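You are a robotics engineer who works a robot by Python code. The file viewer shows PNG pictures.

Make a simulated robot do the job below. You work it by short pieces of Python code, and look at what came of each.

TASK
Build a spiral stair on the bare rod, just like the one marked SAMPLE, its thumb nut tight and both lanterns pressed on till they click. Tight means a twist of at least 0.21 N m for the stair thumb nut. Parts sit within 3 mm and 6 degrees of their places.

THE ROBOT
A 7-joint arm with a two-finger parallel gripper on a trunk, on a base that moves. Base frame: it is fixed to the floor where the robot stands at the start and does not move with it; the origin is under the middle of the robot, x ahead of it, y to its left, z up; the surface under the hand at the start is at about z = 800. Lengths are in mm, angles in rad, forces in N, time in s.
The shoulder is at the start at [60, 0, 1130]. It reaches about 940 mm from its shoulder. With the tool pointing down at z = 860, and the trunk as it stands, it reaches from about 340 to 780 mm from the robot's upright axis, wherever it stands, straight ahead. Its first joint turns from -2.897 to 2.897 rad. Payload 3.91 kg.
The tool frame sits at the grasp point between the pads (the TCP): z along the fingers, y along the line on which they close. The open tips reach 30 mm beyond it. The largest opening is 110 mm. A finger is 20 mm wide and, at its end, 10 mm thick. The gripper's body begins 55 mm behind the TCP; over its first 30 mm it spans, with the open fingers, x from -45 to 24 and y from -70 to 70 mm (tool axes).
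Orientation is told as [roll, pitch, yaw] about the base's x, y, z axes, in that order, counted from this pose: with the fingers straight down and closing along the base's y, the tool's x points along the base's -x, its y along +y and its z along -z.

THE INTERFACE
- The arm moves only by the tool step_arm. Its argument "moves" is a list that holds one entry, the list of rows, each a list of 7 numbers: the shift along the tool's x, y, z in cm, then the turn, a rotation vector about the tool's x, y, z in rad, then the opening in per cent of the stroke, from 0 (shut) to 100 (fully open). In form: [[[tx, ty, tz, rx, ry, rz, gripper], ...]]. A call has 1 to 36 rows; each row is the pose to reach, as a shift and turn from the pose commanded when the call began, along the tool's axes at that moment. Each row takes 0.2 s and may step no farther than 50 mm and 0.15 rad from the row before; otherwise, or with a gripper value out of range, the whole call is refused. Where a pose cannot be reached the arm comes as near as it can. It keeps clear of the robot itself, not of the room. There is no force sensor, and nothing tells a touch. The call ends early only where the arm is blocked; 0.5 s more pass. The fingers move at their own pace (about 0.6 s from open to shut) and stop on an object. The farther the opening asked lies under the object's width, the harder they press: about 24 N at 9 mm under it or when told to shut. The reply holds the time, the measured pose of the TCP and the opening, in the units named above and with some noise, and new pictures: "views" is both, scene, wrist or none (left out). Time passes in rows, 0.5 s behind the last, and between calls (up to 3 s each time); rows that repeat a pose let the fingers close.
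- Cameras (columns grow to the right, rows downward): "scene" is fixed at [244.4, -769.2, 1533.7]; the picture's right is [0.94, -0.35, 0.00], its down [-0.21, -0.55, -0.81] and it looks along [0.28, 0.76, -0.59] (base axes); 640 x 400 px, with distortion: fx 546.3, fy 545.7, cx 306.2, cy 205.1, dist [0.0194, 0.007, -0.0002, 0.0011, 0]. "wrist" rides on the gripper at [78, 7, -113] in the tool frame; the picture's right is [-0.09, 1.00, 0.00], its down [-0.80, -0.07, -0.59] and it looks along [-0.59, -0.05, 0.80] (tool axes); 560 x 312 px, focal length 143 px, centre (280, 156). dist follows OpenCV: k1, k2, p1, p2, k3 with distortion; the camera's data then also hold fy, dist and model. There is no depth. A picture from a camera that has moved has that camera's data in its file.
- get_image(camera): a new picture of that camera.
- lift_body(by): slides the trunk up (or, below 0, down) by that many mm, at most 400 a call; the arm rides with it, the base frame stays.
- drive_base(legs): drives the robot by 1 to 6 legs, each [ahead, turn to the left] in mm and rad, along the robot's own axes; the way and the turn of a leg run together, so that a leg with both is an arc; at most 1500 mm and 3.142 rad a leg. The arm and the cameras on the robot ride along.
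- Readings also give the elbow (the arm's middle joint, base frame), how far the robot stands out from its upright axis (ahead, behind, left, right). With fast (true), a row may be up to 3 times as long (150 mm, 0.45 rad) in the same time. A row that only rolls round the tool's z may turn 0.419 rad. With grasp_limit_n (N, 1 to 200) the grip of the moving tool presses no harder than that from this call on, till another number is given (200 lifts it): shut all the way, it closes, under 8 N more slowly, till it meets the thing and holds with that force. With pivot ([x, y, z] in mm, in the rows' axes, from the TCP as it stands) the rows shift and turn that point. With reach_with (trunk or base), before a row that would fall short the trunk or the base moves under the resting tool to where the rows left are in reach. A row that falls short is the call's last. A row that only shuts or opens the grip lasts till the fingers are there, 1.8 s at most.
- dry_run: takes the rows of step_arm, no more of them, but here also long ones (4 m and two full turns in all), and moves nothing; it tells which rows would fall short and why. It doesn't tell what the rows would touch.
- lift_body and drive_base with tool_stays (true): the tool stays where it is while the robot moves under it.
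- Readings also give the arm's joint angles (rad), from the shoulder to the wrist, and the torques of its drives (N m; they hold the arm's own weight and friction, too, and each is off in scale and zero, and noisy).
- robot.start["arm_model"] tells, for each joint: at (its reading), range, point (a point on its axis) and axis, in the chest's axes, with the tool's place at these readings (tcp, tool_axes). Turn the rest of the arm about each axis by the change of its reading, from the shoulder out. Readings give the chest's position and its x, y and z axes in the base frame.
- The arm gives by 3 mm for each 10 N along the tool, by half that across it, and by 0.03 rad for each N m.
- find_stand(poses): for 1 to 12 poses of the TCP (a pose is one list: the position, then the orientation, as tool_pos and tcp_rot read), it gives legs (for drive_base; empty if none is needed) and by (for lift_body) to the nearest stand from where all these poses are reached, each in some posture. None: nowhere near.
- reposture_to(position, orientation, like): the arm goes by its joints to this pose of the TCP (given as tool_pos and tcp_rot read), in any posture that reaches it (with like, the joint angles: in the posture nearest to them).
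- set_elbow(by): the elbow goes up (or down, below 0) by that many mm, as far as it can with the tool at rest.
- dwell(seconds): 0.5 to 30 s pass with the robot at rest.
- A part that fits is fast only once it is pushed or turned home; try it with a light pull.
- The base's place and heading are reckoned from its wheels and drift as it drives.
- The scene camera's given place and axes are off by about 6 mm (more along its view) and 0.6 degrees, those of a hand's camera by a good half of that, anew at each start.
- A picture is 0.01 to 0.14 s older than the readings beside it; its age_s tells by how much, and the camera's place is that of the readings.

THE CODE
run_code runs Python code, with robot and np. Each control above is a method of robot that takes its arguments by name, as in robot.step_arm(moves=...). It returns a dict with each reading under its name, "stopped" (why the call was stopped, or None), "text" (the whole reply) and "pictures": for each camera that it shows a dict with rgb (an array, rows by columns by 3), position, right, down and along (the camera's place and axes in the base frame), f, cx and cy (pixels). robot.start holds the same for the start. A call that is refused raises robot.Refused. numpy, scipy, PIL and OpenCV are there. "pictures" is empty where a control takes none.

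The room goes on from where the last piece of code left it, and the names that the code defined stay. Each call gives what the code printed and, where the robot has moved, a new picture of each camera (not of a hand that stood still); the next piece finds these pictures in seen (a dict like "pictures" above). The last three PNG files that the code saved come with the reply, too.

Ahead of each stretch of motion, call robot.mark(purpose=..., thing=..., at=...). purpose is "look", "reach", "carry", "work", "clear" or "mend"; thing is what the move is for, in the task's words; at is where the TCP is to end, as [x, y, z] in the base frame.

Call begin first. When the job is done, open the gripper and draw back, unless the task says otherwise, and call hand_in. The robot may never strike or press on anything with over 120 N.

Request:
begin()

```text
The code runs in /workdir/runs/start0.
t: 0.0
tool_pos: [417.8, -43.9, 1144.4]
tcp_rot: [0.0, 0.0, 0.0]
opening: 109.7
joint angles: [0.091, 0.021, -0.03, 2.126, 0.0, 0.993, -0.12]
joint torques: [-0.05, -8.54, -0.21, -6.61, -0.09, -0.06, -0.01]
elbow: [106.1, -6.0, 1510.2]
trunk travel left (down, up): [-575.0, 35.0]
robot x, y, heading: [-2.2, 1.3, 0.004]
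stands out: [465.0, 250.0, 258.0, 258.0]
chest position: [1.0, 0.2, 1128.7]
chest axes: [[1.0, 0.0, 0.0], [0.0, 1.0, -0.0001], [0.0, 0.0001, 1.0]]
at 0 s; pictures: scene, wrist
```

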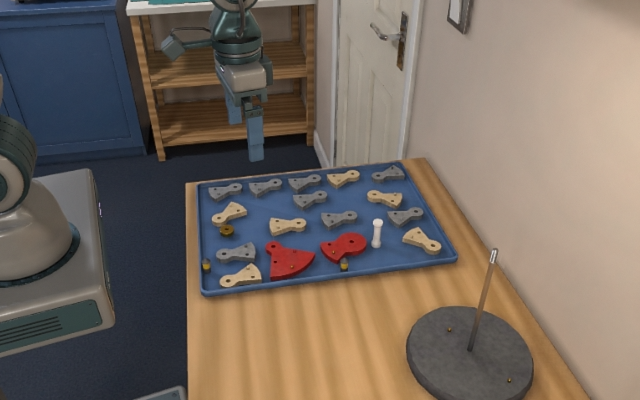

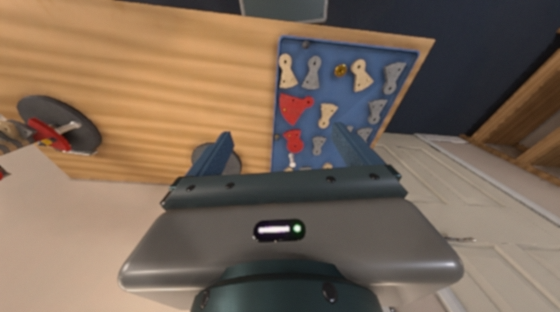

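```python
import cv2, json
from PIL import Image
print(robot.start.keys())
for k,v in robot.start.items():
    if k not in('pictures','text'): print(k, v)
P=robot.start['pictures']
for c in P:
    print(c,{k:(v if k!='rgb' else v.shape) for k,v in P[c].items()})
def save(img,name,box=None,s=3):
    im=Image.fromarray(np.asarray(img).astype(np.uint8))
    if box: im=im.crop(box)
    im=im.resize((int(im.width*s),int(im.height*s)),Image.BICUBIC); im.save(name)
save(P['scene']['rgb'],'a.png',(180,140,480,310),5)
save(P['wrist']['rgb'],'b.png',None,3)
save(P['scene']['rgb'],'c.png',(380,230,580,400),5)
```

```text
dict_keys(['stopped', 'text', 't', 'tool_pos', 'tcp_rot', 'opening', 'joint angles', 'joint torques', 'elbow', 'trunk travel left (down, up)', 'robot x, y, heading', 'stands out', 'chest position', 'chest axes', 'pictures', 'arm_model'])
stopped None
t 0.0
tool_pos [417.8, -43.9, 1144.4]
tcp_rot [0.0, 0.0, 0.0]
opening 109.7
joint angles [0.091, 0.021, -0.03, 2.126, 0.0, 0.993, -0.12]
joint torques [-0.05, -8.54, -0.21, -6.61, -0.09, -0.06, -0.01]
elbow [106.1, -6.0, 1510.2]
trunk travel left (down, up) [-575.0, 35.0]
robot x, y, heading [-2.2, 1.3, 0.004]
stands out [465.0, 250.0, 258.0, 258.0]
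chest position [1.0, 0.2, 1128.7]
chest axes [[1.0, 0.0, 0.0], [0.0, 1.0, -0.0001], [0.0, 0.0001, 1.0]]
arm_model {'at': [0.09023, 0.02129, -0.03002, 2.12668, 0.0007, 0.99362, -0.1206], 'range': [[-2.86234, 2.86234], [-1.46608, 2.05949], [-2.56563, 2.56563], [0.03491, 2.56563], [-2.86234, 2.86234], [-2.00713, 2.00713], [-3.00197, 3.00197]], 'point': [[60.0, -0.1, -159.9], [60.0, -0.1, 0.1], [62.4, -0.3, 114.0], [105.6, -5.4, 379.2], [219.2, -19.1, 349.7], [417.2, -43.1, 219.9], [417.2, -43.1, 149.9]], 'axis': [[0.0, 0.0001, -1.0], [0.09, 0.9959, 0.0001], [0.0212, -0.002, 0.9998], [0.1199, 0.9928, -0.0006], [0.8319, -0.1008, -0.5457], [0.1203, 0.9927, 0.0], [0.0, 0.0, -1.0]], 'slides': [False, False, False, False, False, False, False], 'tcp': [417.2, -43.1, 14.9], 'tool_axes': [[-1.0, 0.0, 0.0], [0.0, 1.0, 0.0], [0.0, 0.0, -1.0]]}
scene {'position': array([ 244.4, -769.2, 1533.7]), 'right': array([ 0.9375, -0.3479,  0.    ]), 'down': array([-0.2052, -0.5529, -0.8076]), 'along': array([ 0.281 ,  0.7571, -0.5898]), 'f': 546.3, 'cx': 306.2, 'cy': 205.1, 'fy': 545.7, 'dist': array([ 0.0194,  0.007 , -0.0002,  0.0011,  0.    ]), 'model': 'radial', 'age_s': 0.04, 'rgb': (400, 640, 3)}
wrist {'position': array([ 339.3,  -35.7, 1257.6]), 'right': array([ 8.86e-02,  9.96e-01, -2.00e-04]), 'down': array([ 0.802 , -0.0712,  0.593 ]), 'along': array([ 0.5907, -0.0527, -0.8052]), 'f': 143.4, 'cx': 280.0, 'cy': 156.0, 'age_s': 0.027, 'rgb': (312, 560, 3)}
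at 0 s; pictures: a.png, b.png, c.png
```

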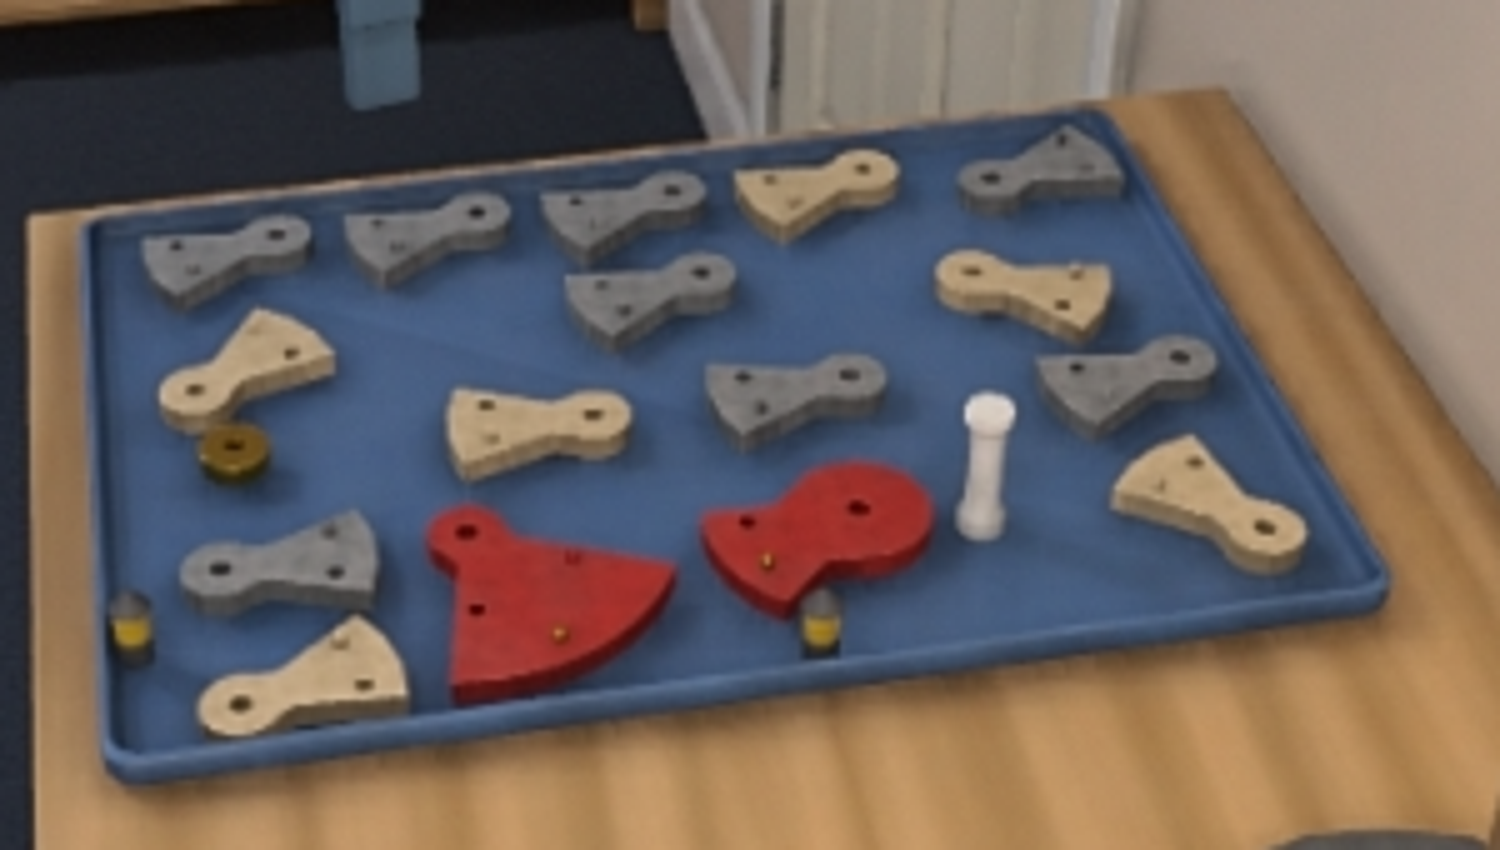

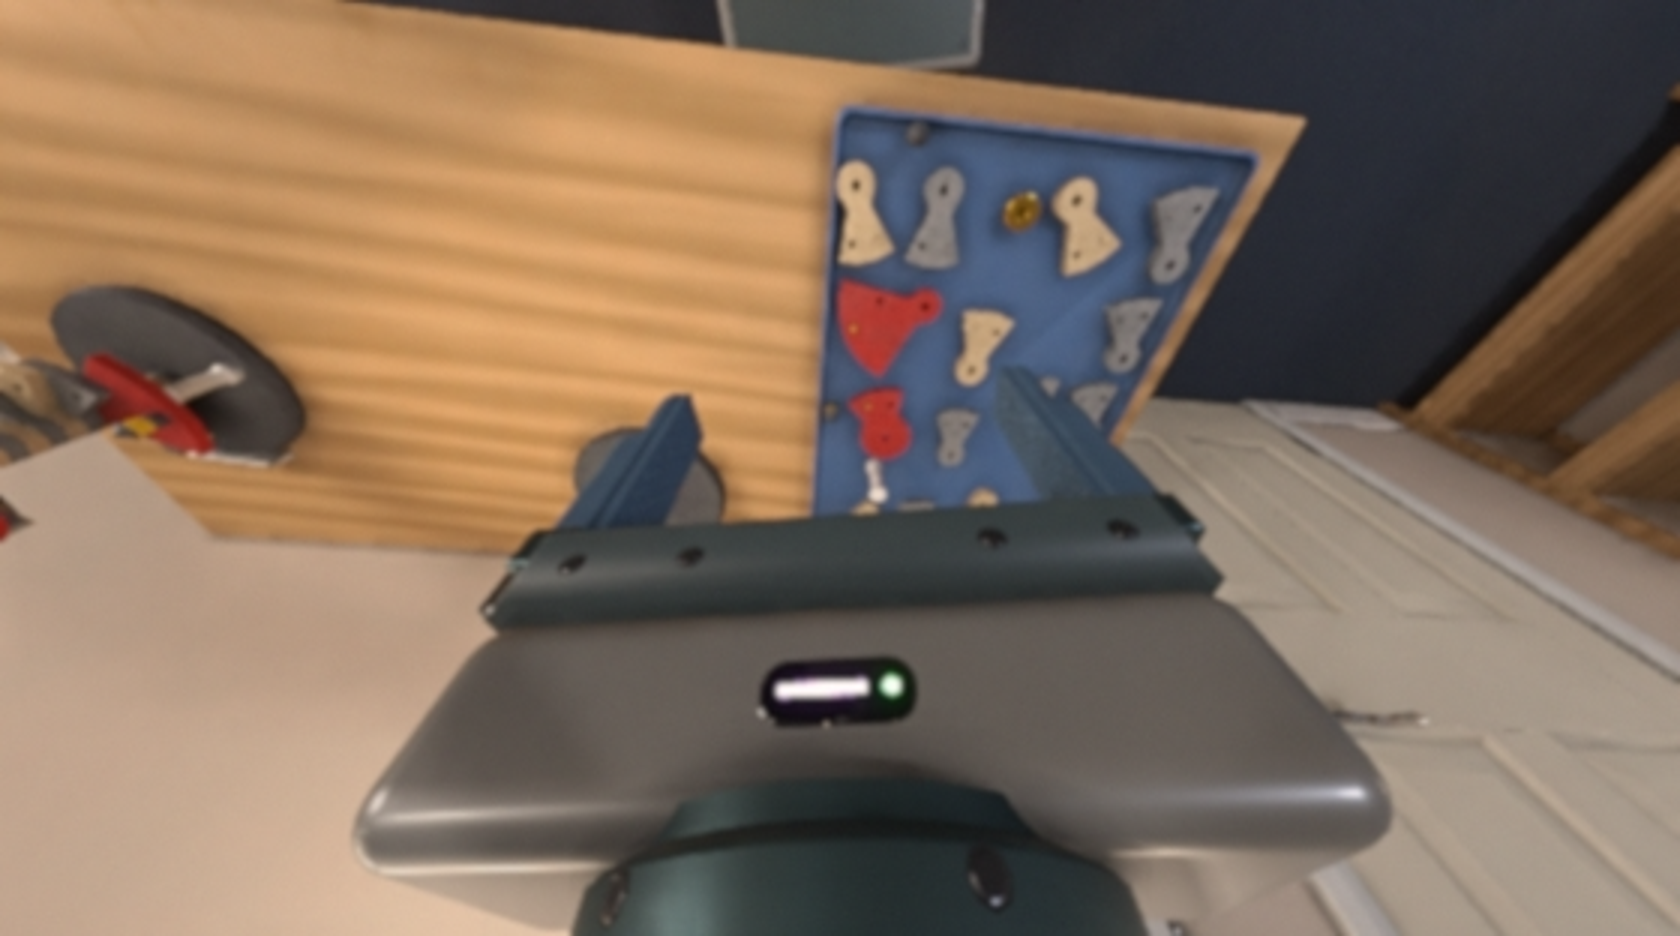

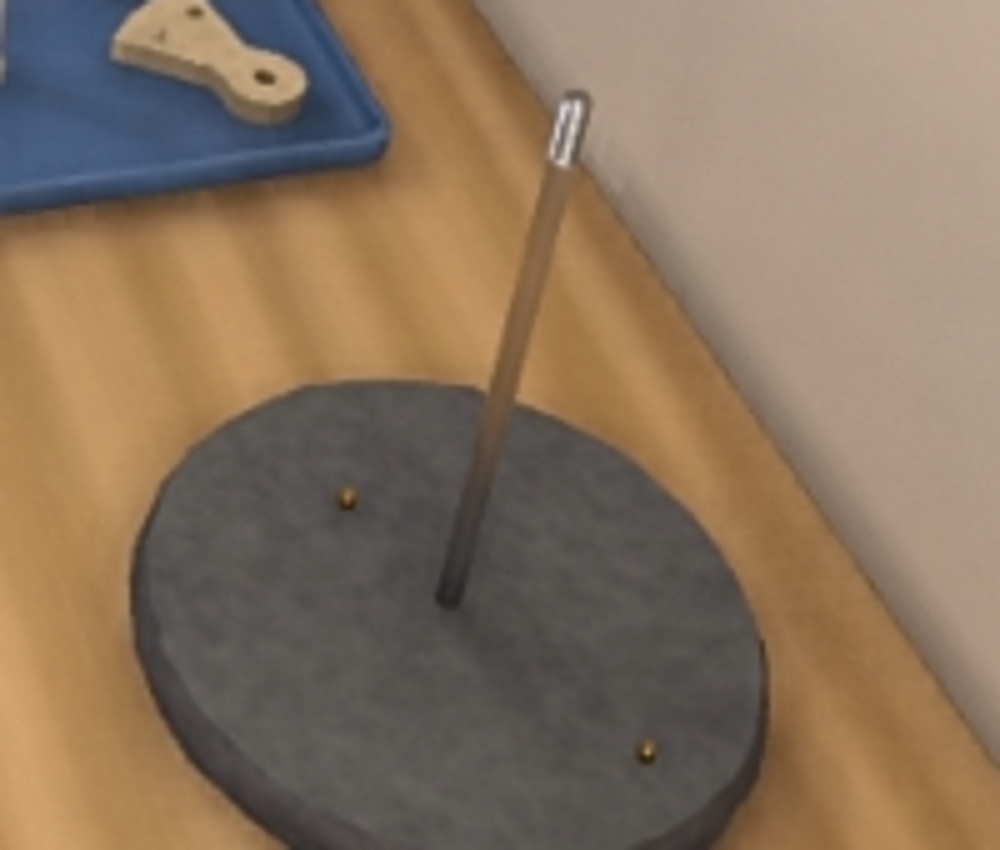

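```python
from scipy.spatial.transform import Rotation as Rot
def ray(c,u,v):
    K=np.array([[c['f'],0,c['cx']],[0,c.get('fy',c['f']),c['cy']],[0,0,1.]])
    d=np.array(c['dist']) if 'dist' in c else np.zeros(5)
    x,y=cv2.undistortPoints(np.array([[[u,v]]],float),K,d)[0,0]
    r=x*np.array(c['right'])+y*np.array(c['down'])+np.array(c['along'])
    return r/np.linalg.norm(r)
def onz(c,u,v,z):
    r=ray(c,u,v); p=np.array(c['position'])
    return p+r*(z-p[2])/r[2]
def proj(c,X):
    X=np.atleast_2d(X)-np.array(c['position'])
    x=X@c['right']/(X@c['along']); y=X@c['down']/(X@c['along'])
    if 'dist' in c:
        k1,k2,p1,p2,k3=c['dist']; r2=x*x+y*y; g=1+k1*r2+k2*r2*r2+k3*r2**3
        x,y=x*g+2*p1*x*y+p2*(r2+2*x*x), y*g+p1*(r2+2*y*y)+2*p2*x*y
    return np.c_[c['f']*x+c['cx'],c.get('fy',c['f'])*y+c['cy']]
def tri(obs):
    A=np.zeros((3,3));b=np.zeros(3)
    for c,u,v in obs:
        r=ray(c,u,v);M=np.eye(3)-np.outer(r,r);A+=M;b+=M@np.array(c['position'])
    X=np.linalg.solve(A,b)
    return X,[np.round(proj(c,X)[0]-[u,v],2) for c,u,v in obs]
def avg(cam,n=8):
    L=[robot.get_image(camera=cam) for i in range(n)]
    cs=[l['pictures'][cam] for l in L]
    c=dict(cs[0]); c['rgb']=np.mean([x['rgb'].astype(float) for x in cs],0)
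    for k in('position','right','down','along'): c[k]=np.mean([x[k] for x in cs],0)
    if 'tool_pos' in L[0]:
        c['tool_pos']=np.mean([l['tool_pos'] for l in L],0); c['tcp_rot']=np.mean([l['tcp_rot'] for l in L],0)
    c['raw']=L
    return c
S0=avg('scene',12); W0=avg('wrist',12)
print(S0['raw'][0]['text']); print(W0['raw'][-1]['text'])
print(np.std([l['pictures']['wrist']['position'] for l in W0['raw']],0))
def ortho(c,z,x0,x1,y0,y1,s=2):
    # top view: picture up=+x, picture left=+y
    xs=np.arange(x1,x0,-1/s); ys=np.arange(y1,y0,-1/s)
    X,Y=np.meshgrid(xs,ys,indexing='ij')
    uv=proj(c,np.c_[X.ravel(),Y.ravel(),np.full(X.size,z)]).reshape(*X.shape,2).astype(np.float32)
    return np.clip(cv2.remap(c['rgb'].astype(np.float32),uv[...,0],uv[...,1],cv2.INTER_CUBIC),0,255).astype(np.uint8)
for n,(u,v) in dict(rodbase=(470,350),tl=(186,183),nut=(227,229)).items(): print(n,onz(S0,u,v,810))
print('sample',onz(W0,58,125,815))
print(tri([(S0,227,229),(W0,340.5,70)]))
print(tri([(S0,186,183),(W0,435,39.5)]))
save(S0['rgb'],'a.png',(180,140,480,310),5)
save(W0['rgb'],'b.png',(0,70,140,200),8)
```

```text
taken
taken
[5.68434189e-14 7.10542736e-15 2.27373675e-13]
rodbase [ 700.69319444 -312.55066569  810.        ]
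tl [352.32861192 342.74950191 810.        ]
nut [401.93866741 137.58065058 810.        ]
sample [ 472.19212175 -784.79466534  815.        ]
(array([396.05120573, 116.32330281, 826.94328846]), [array([-1.01,  0.27]), array([-0.21,  0.99])])
(array([351.57657626, 337.43643313, 813.5123885 ]), [array([-0.07,  0.04]), array([-0.11,  0.15])])
at 0 s; pictures: a.png, b.png
```

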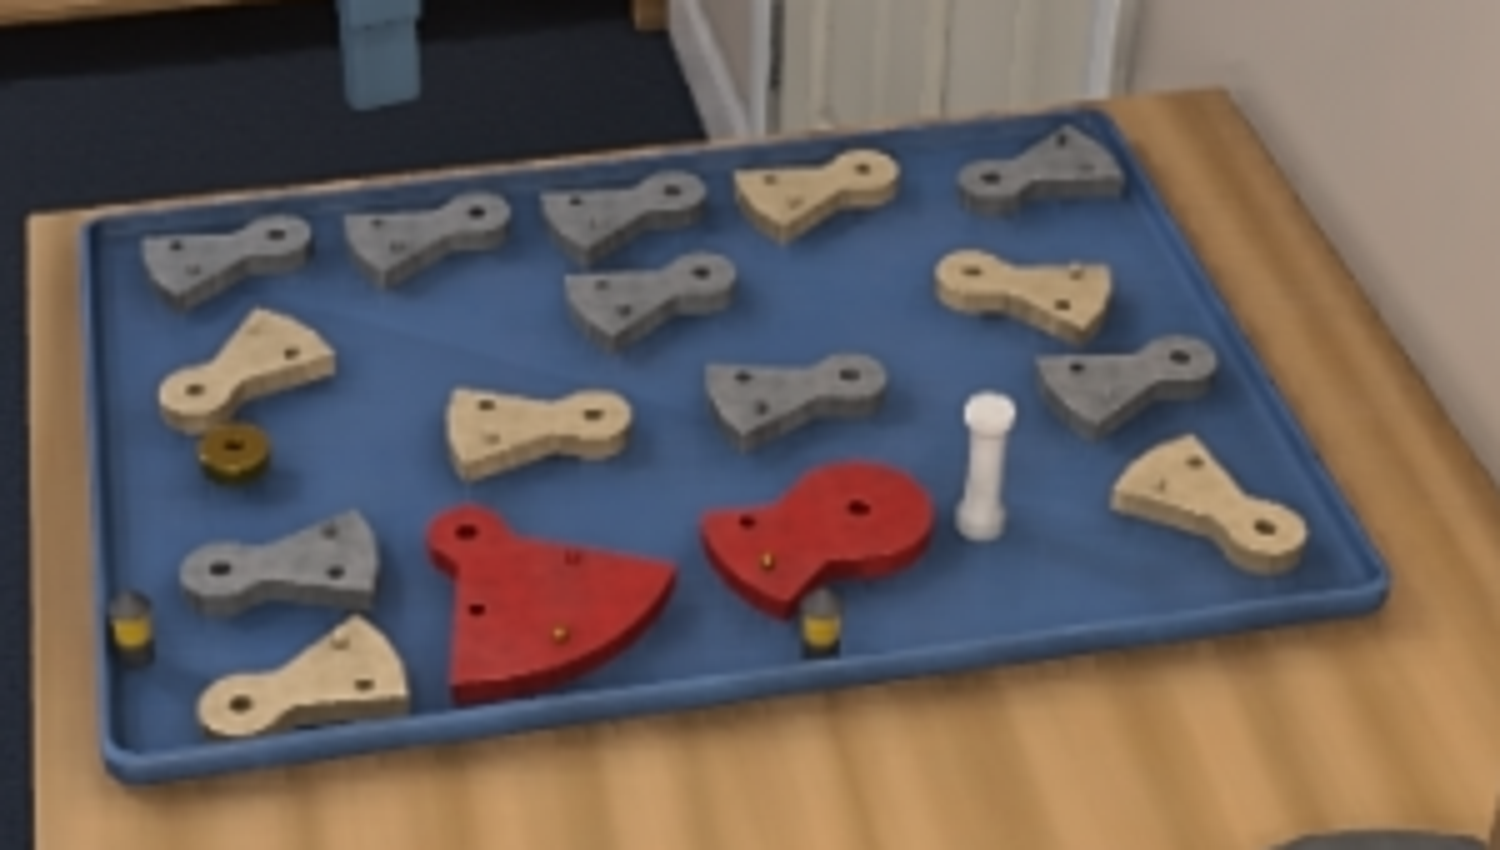

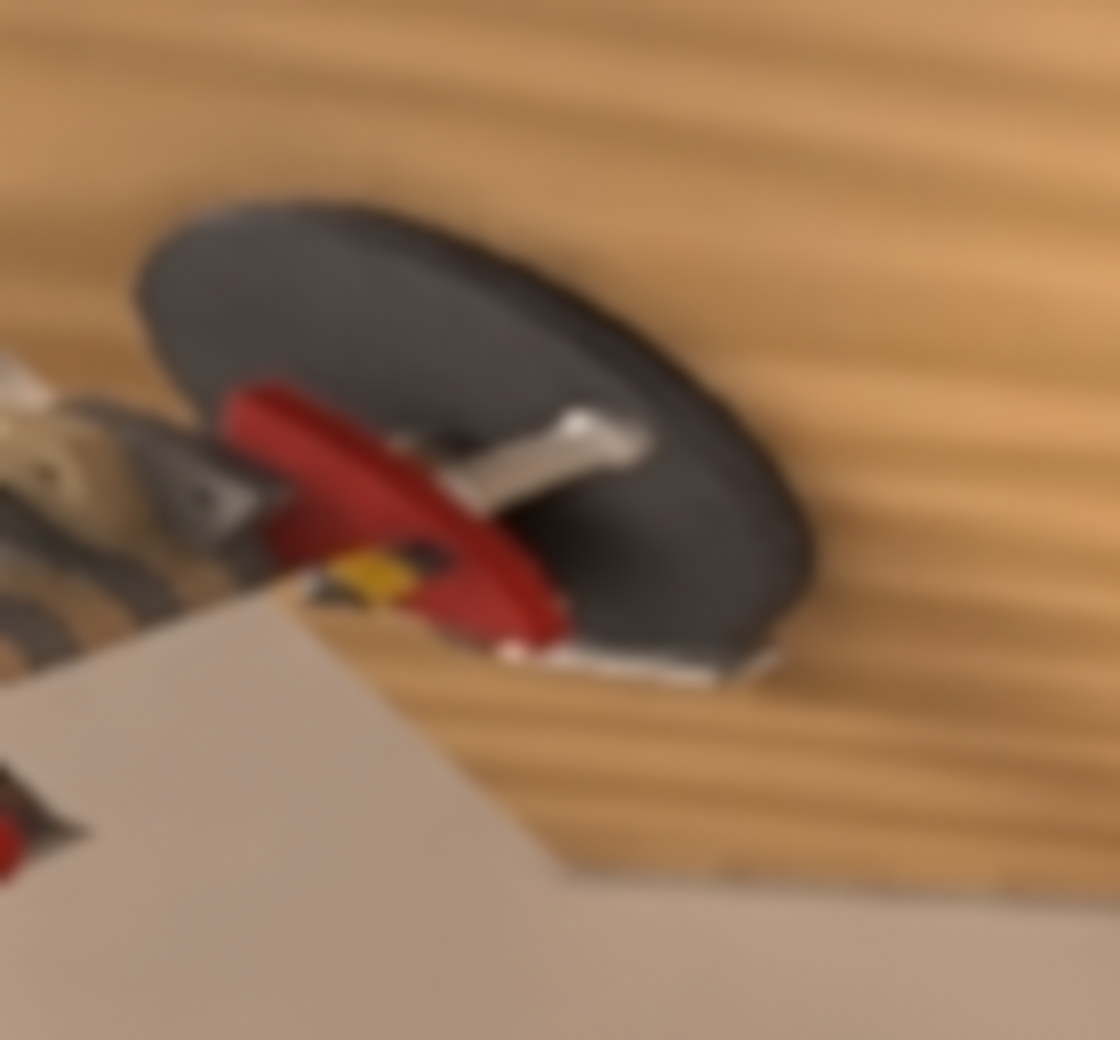

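```python
print(np.std([l['pictures']['scene']['rgb'][300:320,250:270] for l in S0['raw']],0).mean())
Image.fromarray(ortho(S0,818,330,880,-80,360,2.5)).save('a.png')
Image.fromarray(ortho(W0,812,300,900,-1000,360,1)).save('b.png')
Image.fromarray(ortho(S0,812,300,900,-500,360,1.3)).save('c.png')
```

```text
0.7199847886772635
at 0 s; pictures: a.png, b.png, c.png
```

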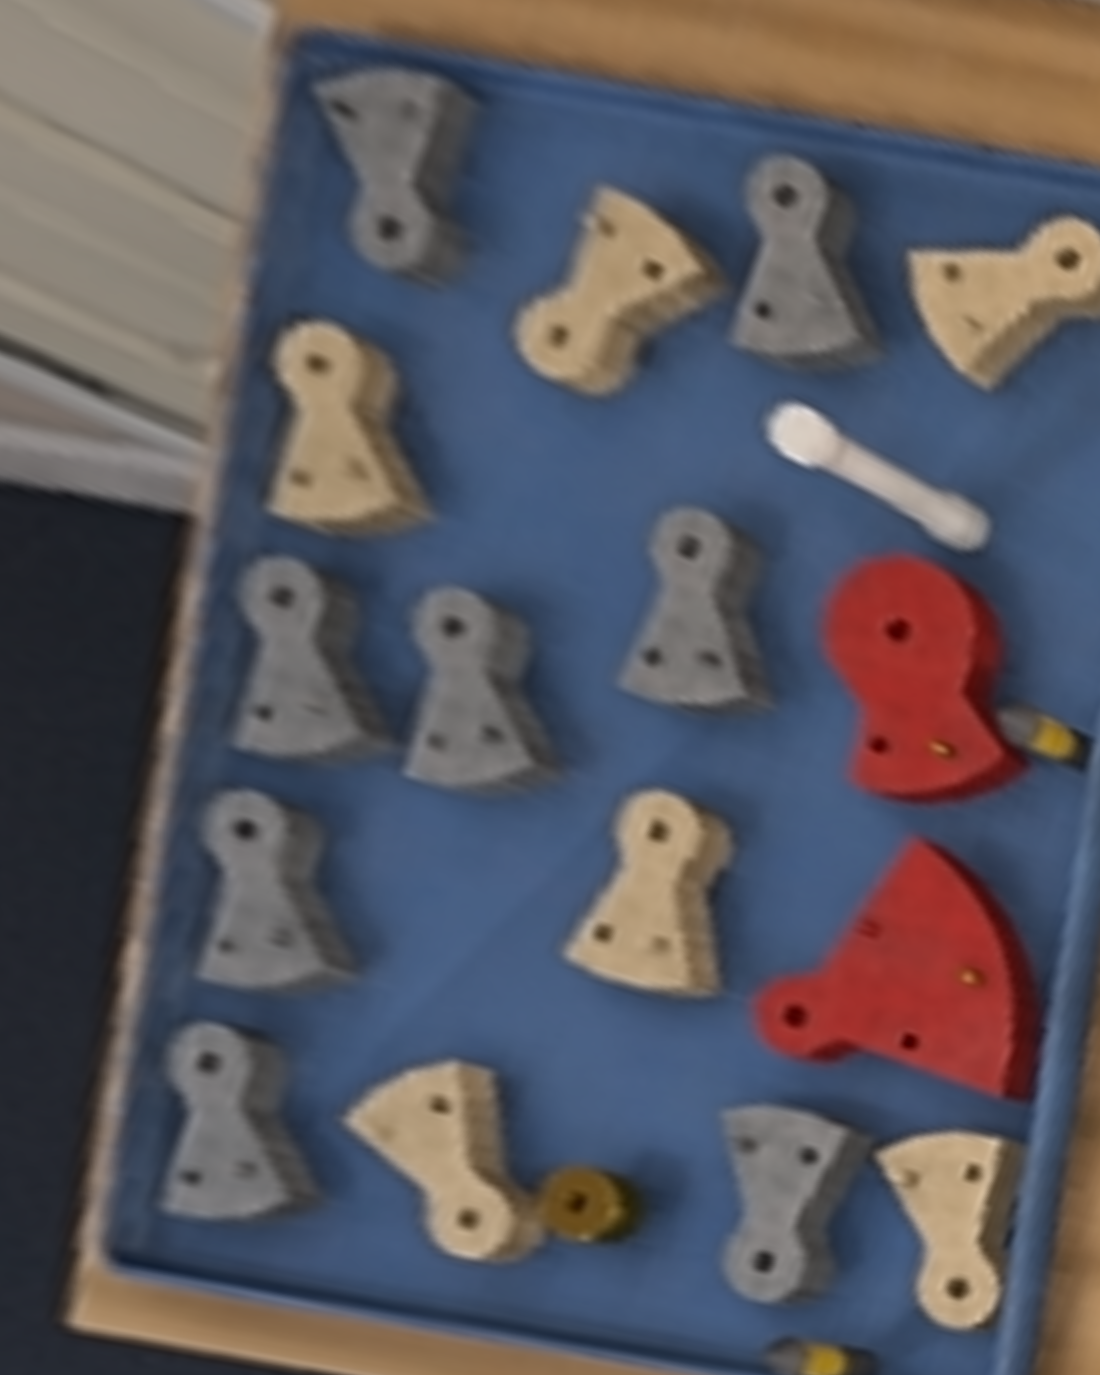

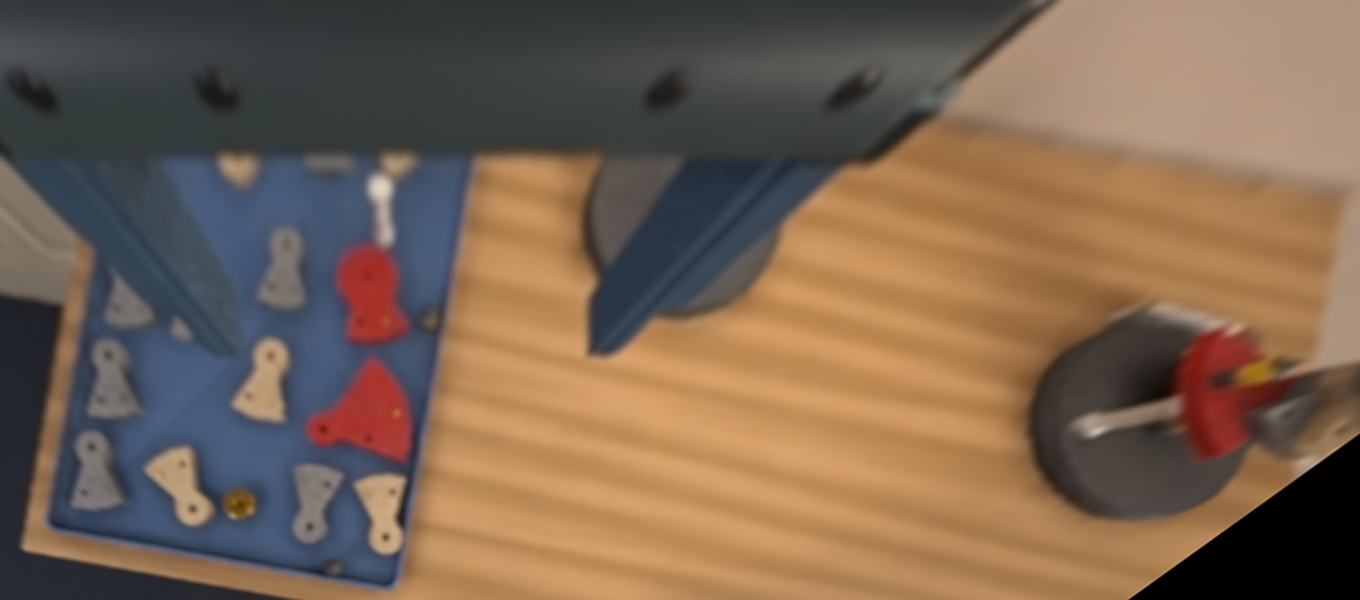

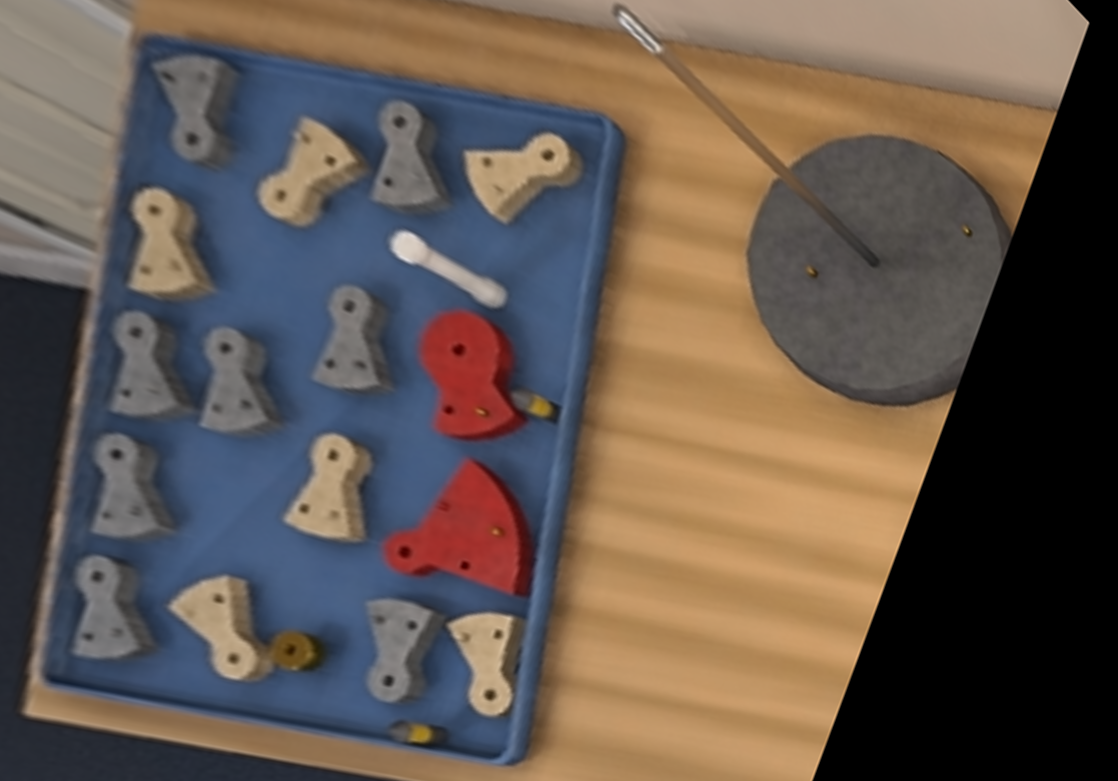

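```python
for z in (0,150,300,450,600,800):
    print(z,'scene obj',onz(S0,185,387,z).round(),'base corners',onz(S0,92,169,z).round(),onz(S0,108,298,z).round(),'wrist',onz(W0,326,20,z).round(),onz(W0,243,16,z).round())
rb=onz(S0,470,350.5,815)
for z in (980,1000,1020): print(z,proj(S0,[rb[0],rb[1],z]))
print('table front',onz(S0,186,183,800),onz(S0,188,399,800),onz(W0,115,0,800))
print('table back',onz(S0,426,158,800),onz(S0,590,399,800),onz(W0,70,179,800))
save(S0['rgb'],'a.png',(140,0,320,180),6)
save(S0['rgb'],'b.png',(0,60,240,400),3)
save(W0['rgb'],'c.png',(200,0,460,100),5)
```

```text
0 scene obj [254. 393.   0.] base corners [  38. 1888.    0.] [ 48. 896.   0.] wrist [209. 272.   0.] [ 144. -254.    0.]
150 scene obj [253. 279. 150.] base corners [  58. 1629.  150.] [ 67. 733. 150.] wrist [225. 235. 150.] [ 167. -228.  150.]
300 scene obj [252. 166. 300.] base corners [  78. 1369.  300.] [ 86. 570. 300.] wrist [240. 198. 300.] [ 190. -202.  300.]
450 scene obj [251.  52. 450.] base corners [  98. 1109.  450.] [105. 407. 450.] wrist [256. 162. 450.] [ 214. -176.  450.]
600 scene obj [250. -62. 600.] base corners [119. 849. 600.] [125. 244. 600.] wrist [271. 125. 600.] [ 237. -150.  600.]
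800 scene obj [ 249. -213.  800.] base corners [145. 502. 800.] [150.  27. 800.] wrist [292.  76. 800.] [ 268. -115.  800.]
980 [[489.89268968 276.61101157]]
1000 [[492.65148413 266.41544634]]
1020 [[495.49804742 255.90950777]]
table front [353.81995657 358.11428707 800.        ] [ 249.31466449 -236.21783512  800.        ] [ 218.21130243 -389.53886812  800.        ]
table back [955.0603046  258.38569309 800.        ] [ 824.22001872 -447.22060647  800.        ] [  719.40065452 -1017.37177347   800.        ]
at 0 s; pictures: a.png, b.png, c.png
```

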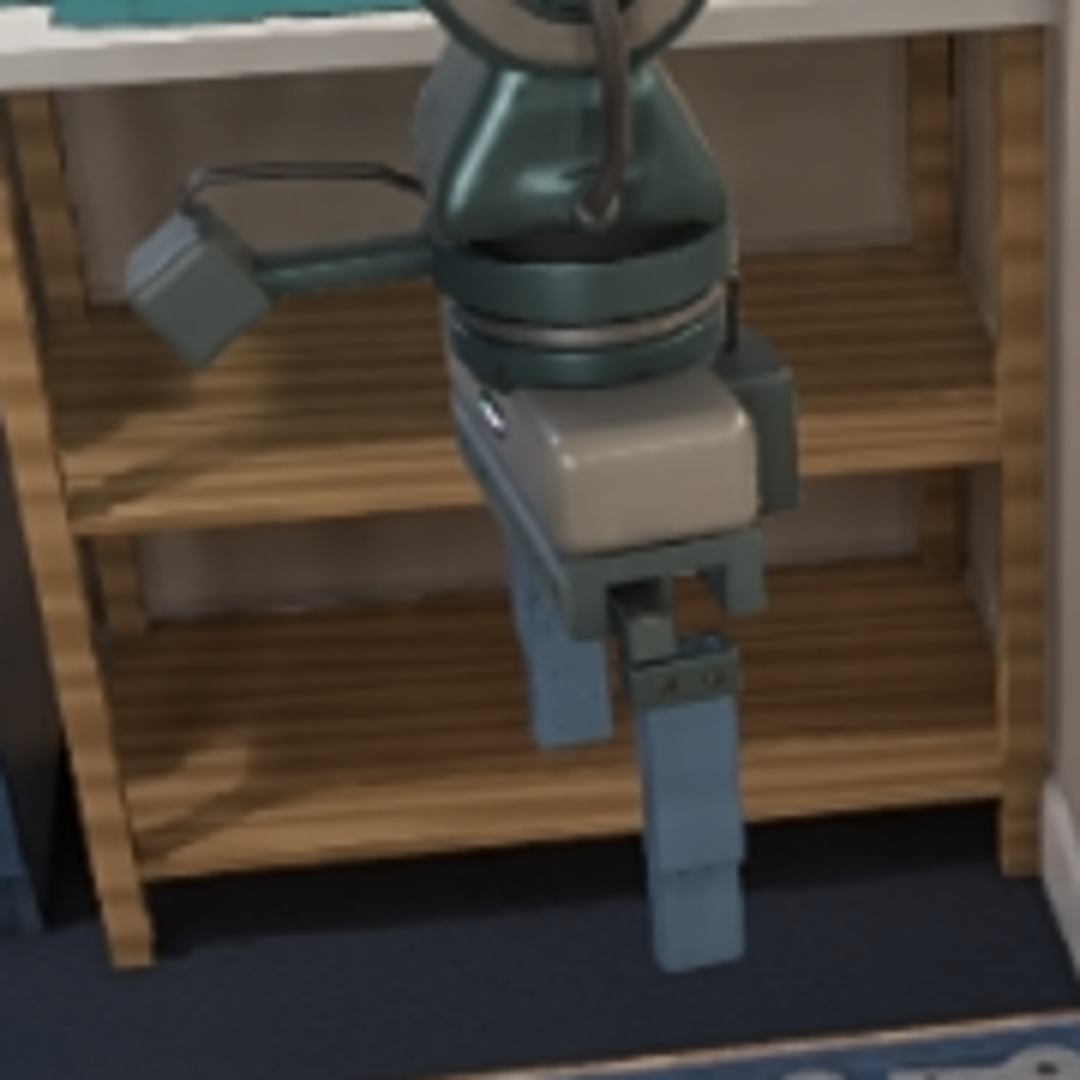

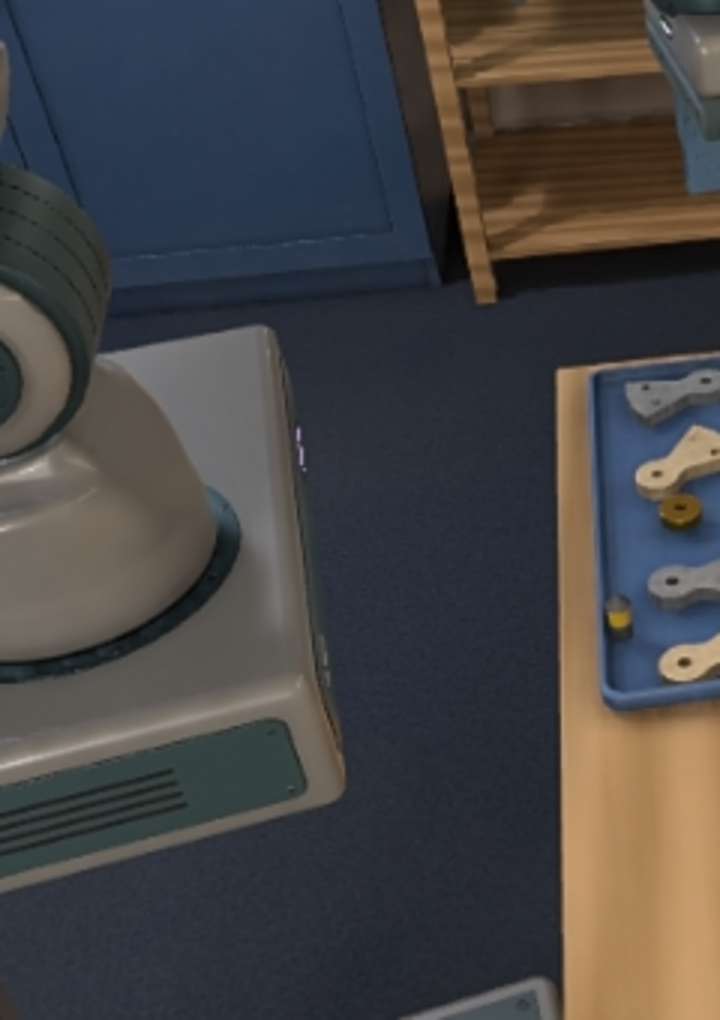

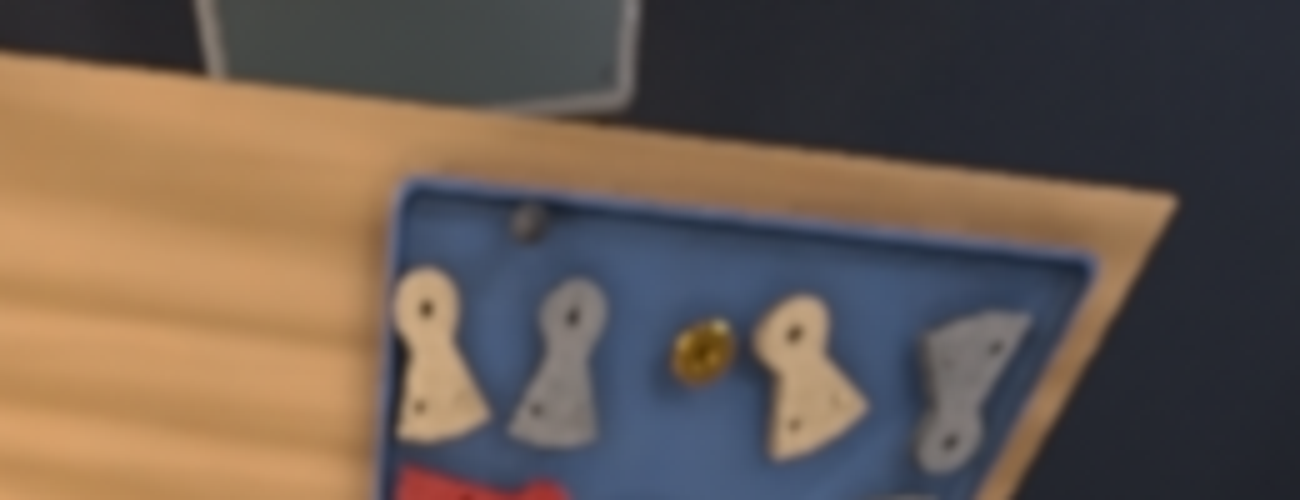

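```python
from scipy.spatial.transform import Slerp
R0=np.diag([-1.,1,-1]); D=np.pi/180
def Rrpy(r): return Rot.from_euler('xyz',r).as_matrix()@R0
def rpy(R): return Rot.from_matrix(R@R0.T).as_euler('xyz')
def Rz(a): return Rot.from_rotvec([0,0,a]).as_matrix()
def Ry(a): return Rot.from_rotvec([0,a,0]).as_matrix()
def Rx(a): return Rot.from_rotvec([a,0,0]).as_matrix()
ST=dict(p=np.array(robot.start['tool_pos']),R=Rrpy(robot.start['tcp_rot']),g=100.,last=robot.start)
LOG=[]
def ang(Ra,Rb): return np.linalg.norm(Rot.from_matrix(Ra.T@Rb).as_rotvec())
def plan(wps,v=46.,w=0.14,blend=0,ease=True):
    # wps: list of (p,R,g); returns sampled poses; corners rounded by 'blend' rows
    ps=[ST['p']]+[np.array(x[0],float) for x in wps]; Rs=[ST['R']]+[x[1] for x in wps]; gs=[ST['g']]+[x[2] for x in wps]
    T=[0]
    for i in range(1,len(ps)):
        vv=wps[i-1][3] if len(wps[i-1])>3 else v
        T.append(T[-1]+max(np.linalg.norm(ps[i]-ps[i-1])/vv,ang(Rs[i],Rs[i-1])/w,0.05))
    T=np.array(T); sl=Slerp(T,Rot.from_matrix(Rs)); ps=np.array(ps)
    b=max(blend,1.0 if ease else 1e-3)
    n=int(np.ceil(T[-1]+b)); out=[]
    for k in range(1,n+1):
        t=k*(T[-1]+b)/n
        ts=np.clip(t-np.linspace(0,b,9),0,T[-1])
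        p=np.mean([np.interp(ts,T,ps[:,j]) for j in range(3)],1)
        out.append((p,sl(ts).mean().as_matrix(),float(np.mean(np.interp(ts,T,gs)))))
    return out
def torows(poses,p0,R0_):
    return [list(map(float,np.r_[R0_.T@(p-p0)/10,Rot.from_matrix(R0_.T@R).as_rotvec(),np.clip(g,0,100)])) for p,R,g in poses]
def run(poses,views='none',quiet=False,**kw):
    while poses:
        ch,poses=poses[:36],poses[36:]
        r=robot.step_arm(moves=[torows(ch,ST['p'],ST['R'])],views=views if not poses else 'none',**kw)
        ST['last']=r
        pm=np.array(r['tool_pos']);Rm=Rrpy(r['tcp_rot'])
        ST['p'],ST['R'],ST['g']=ch[-1]
        LOG.append((ST['p'],ST['R'],r))
        if r['stopped']:
            print('STOPPED',r['text']); ST['p'],ST['R']=pm,Rm; raise RuntimeError('stopped')
    if not quiet: print('t',r['t'],'pos',pm,'err',(pm-ST['p']).round(1),'rot err',(Rot.from_matrix(Rm@ST['R'].T).as_rotvec()/D).round(2),'open',r['opening'],'q',r['joint angles'],'tau',r['joint torques'],'chest',r['chest position'])
    return r
def dry(poses):
    idx=np.unique(np.linspace(0,len(poses)-1,min(36,len(poses))).round().astype(int))
    r=robot.dry_run(moves=[torows([poses[i] for i in idx],ST['p'],ST['R'])]); return r['text']
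pp=plan([([330,-330,1110],Rrpy([0,0,-0.1]),100),([200,-500,1020],Rrpy([-0.25,0,-0.1]),100)],blend=4)
print(len(pp),dry(pp), pp[-1][1][:,2])
robot.mark(purpose='look',thing='the SAMPLE stair and the room under the table',at=[200,-500,1020])
r=run(pp,views='both'); print(r['text'])
W1=avg('wrist',8); save(W1['rgb'],'a.png',None,3)
```

```text
16 every row is in reach [-0.02469918 -0.24616797 -0.96891242]
t 3.7 pos [ 199.2 -499.1 1019. ] err [-0.8  0.9 -1. ] rot err [ 0.17 -0.02  0.06] open 109.7 q [0.953, 0.503, -0.387, 1.923, 0.178, 0.525, -1.319] tau [-0.21, -15.73, -1.86, -5.69, -0.1, -0.44, -0.01] chest [1.0, 0.0, 1128.7]
t: 3.7
tool_pos: [199.2, -499.1, 1019.0]
tcp_rot: [-0.247, 0.0, -0.099]
opening: 109.7
joint angles: [0.953, 0.503, -0.387, 1.923, 0.178, 0.525, -1.319]
joint torques: [-0.21, -15.73, -1.86, -5.69, -0.1, -0.44, -0.01]
elbow: [171.4, -182.6, 1445.6]
joints allow a turn about the tool's z of: [5.061, -2.793]
trunk travel left (down, up): [-575.0, 35.0]
robot x, y, heading: [-2.2, 1.3, 0.004]
stands out: [250.0, 250.0, 258.0, 571.0]
chest position: [1.0, 0.0, 1128.7]
chest axes: [[1.0, 0.0, 0.0], [0.0, 1.0, 0.0001], [0.0, -0.0001, 1.0]]
at 4 s; pictures: scene, wrist, a.png
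```

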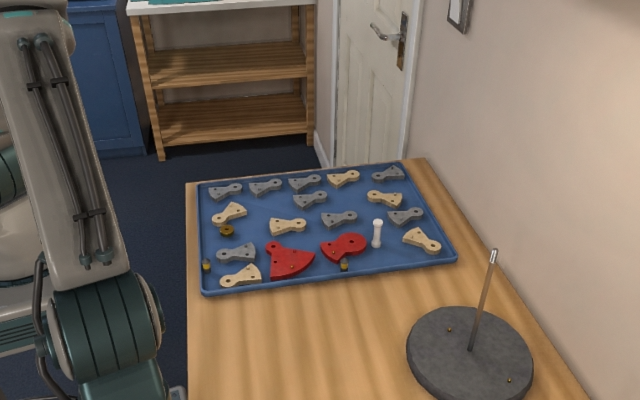

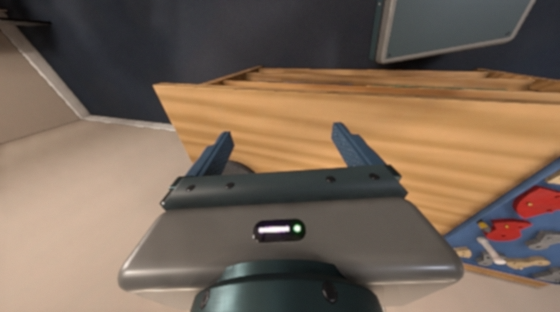

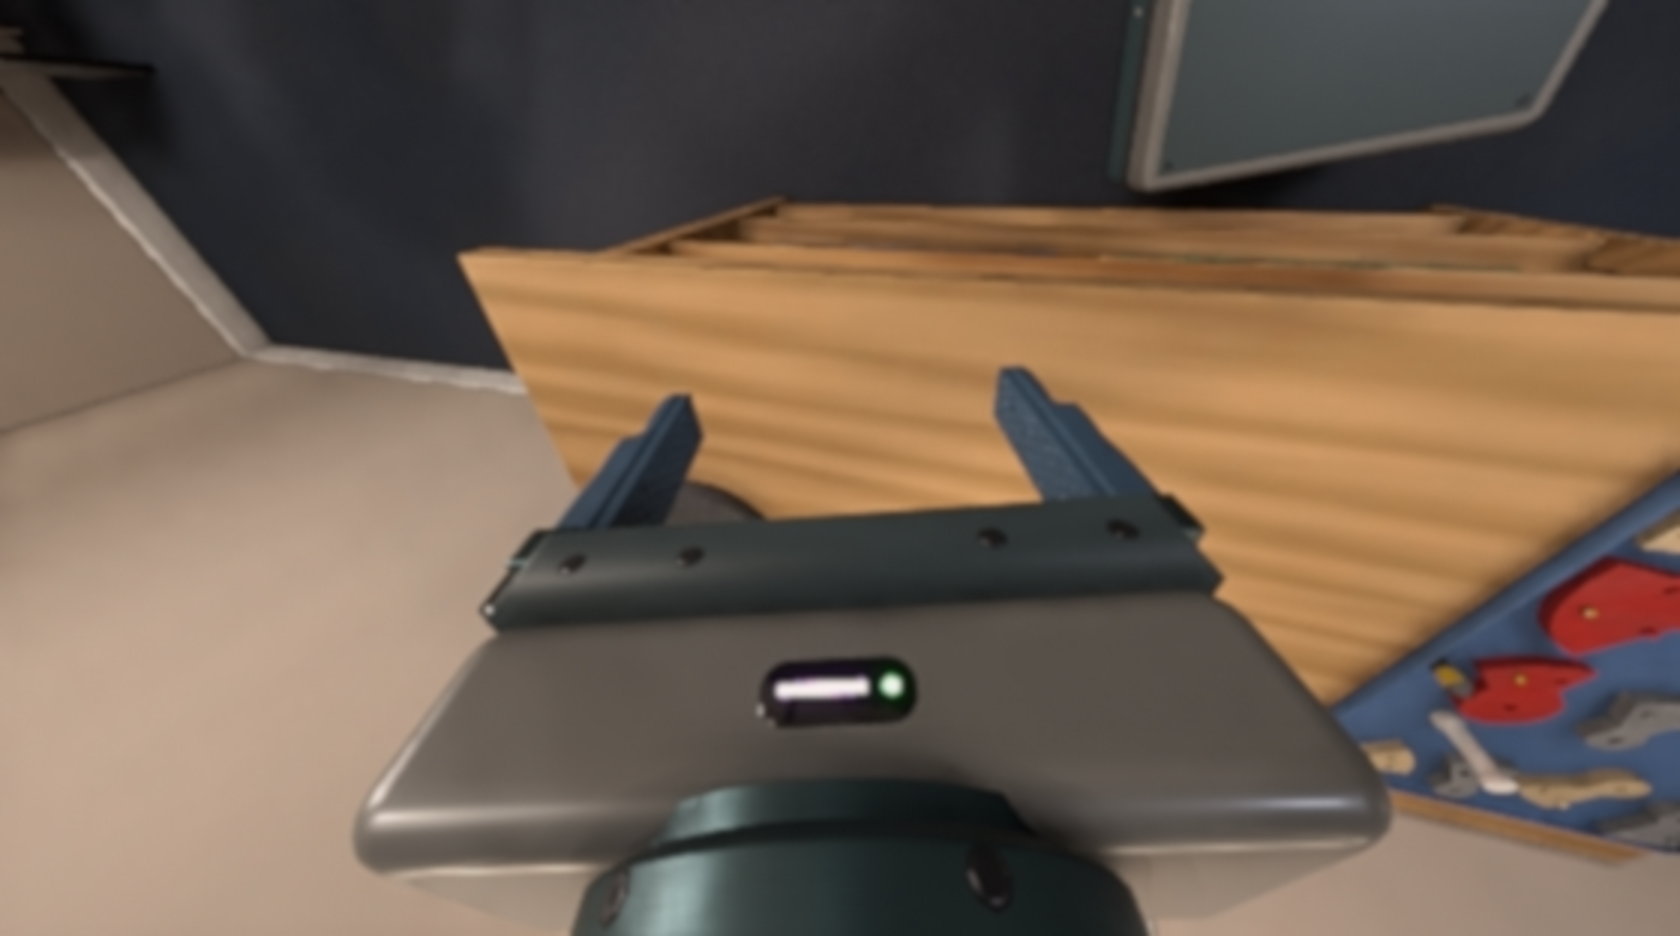

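```python
for z in (0,50): print(z,onz(W1,260,66.5,z).round(),onz(W1,380,69,z).round(),onz(W1,477,69,z).round())
for z in (200,260,300):print(z,onz(W1,382,63,z).round(),onz(W1,513,41,z).round(),onz(W1,371,58,z-100).round())
print('table edge',onz(W1,153,85,800),onz(W1,300,91,800),onz(W1,559,102,800))
print(tri([(W1,513,41),(W0,326,20),(S0,185,387)]))
print('white post top',tri([(W1,499.5,261),(S0,378,222.5),(W0,292.5,165)]))
print('L pin',tri([(W1,530.3,204.3),(S0,292,266.5),(W0,284.5,109.3)]))
print('T pin',tri([(W1,507,226.7),(S0,333.6,252),(W0,289.7,135.7)]))
save(W1['rgb'],'a.png',(180,20,560,120),4)
CAMP=np.array([78.,7,-113])
Rc0=Rrpy(robot.start['tcp_rot']); c=robot.start['pictures']['wrist']
CAMR=Rc0.T@np.c_[c['right'],c['down'],c['along']]; CAMP=Rc0.T@(c['position']-np.array(robot.start['tool_pos']))
print(CAMP,CAMR)
def camat(p,R):
    M=R@CAMR
    return dict(position=np.array(p)+R@CAMP,right=M[:,0],down=M[:,1],along=M[:,2],f=143.4,cx=280.,cy=156.)
samp=np.array([[480,-790,812],[480,-790,920],[480,-790,1035]])
for p,r_ in [([350,-620,950],[-0.6,-0.2,0.2]),([330,-640,950],[-0.6,-0.3,0.5]),([330,-640,950],[-0.7,-0.4,0.5])]:
    R=Rrpy(r_); c=camat(p,R); print(c['position'].round(),(p+30*R[:,2]).round(),proj(c,samp).round().tolist())
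```

```text
0 [ 165. -902.   -0.] [ 304. -142.    0.] [379. 320.   0.]
50 [ 163. -882.   50.] [ 296. -156.   50.] [368. 286.  50.]
200 [ 248. -194.  200.] [249. 249. 200.] [ 228. -223.  100.]
260 [ 240. -211.  260.] [241. 204. 260.] [ 222. -236.  160.]
300 [ 234. -222.  300.] [236. 173. 300.] [ 218. -245.  200.]
table edge [ 128.093856   -901.75728638  800.        ] [ 195.35647652 -509.19931676  800.        ] [ 264.52853597 -109.20146573  800.        ]
(array([243.13597093, 208.978671  , 249.43492786]), [array([-1.23,  0.47]), array([-0.51,  2.2 ]), array([-3.6 , -0.49])])
white post top (array([673.52125396, -18.5002429 , 862.98851643]), [array([0.41, 1.37]), array([-0.65,  2.01]), array([0.56, 0.15])])
L pin (array([486.23342451, -34.29410195, 820.90846533]), [array([0.28, 0.62]), array([-0.93,  1.13]), array([0.25, 0.5 ])])
T pin (array([578.17512185, -22.66240829, 819.81375547]), [array([0.49, 0.7 ]), array([-0.48,  1.25]), array([0.26, 0.24])])
[  78.5    8.2 -113.2] [[-8.860e-02 -8.020e-01 -5.907e-01]
 [ 9.960e-01 -7.120e-02 -5.270e-02]
 [ 2.000e-04 -5.930e-01  8.052e-01]]
[ 243. -570. 1021.] [ 358. -636.  926.] [[254.0, 122.0], [223.0, 150.0], [176.0, 192.0]]
[ 207. -627. 1012.] [ 345. -651.  926.] [[245.0, 103.0], [213.0, 134.0], [166.0, 179.0]]
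[ 201. -620.  994.] [ 347. -653.  929.] [[255.0, 95.0], [224.0, 128.0], [183.0, 171.0]]
at 4 s; pictures: a.png
```

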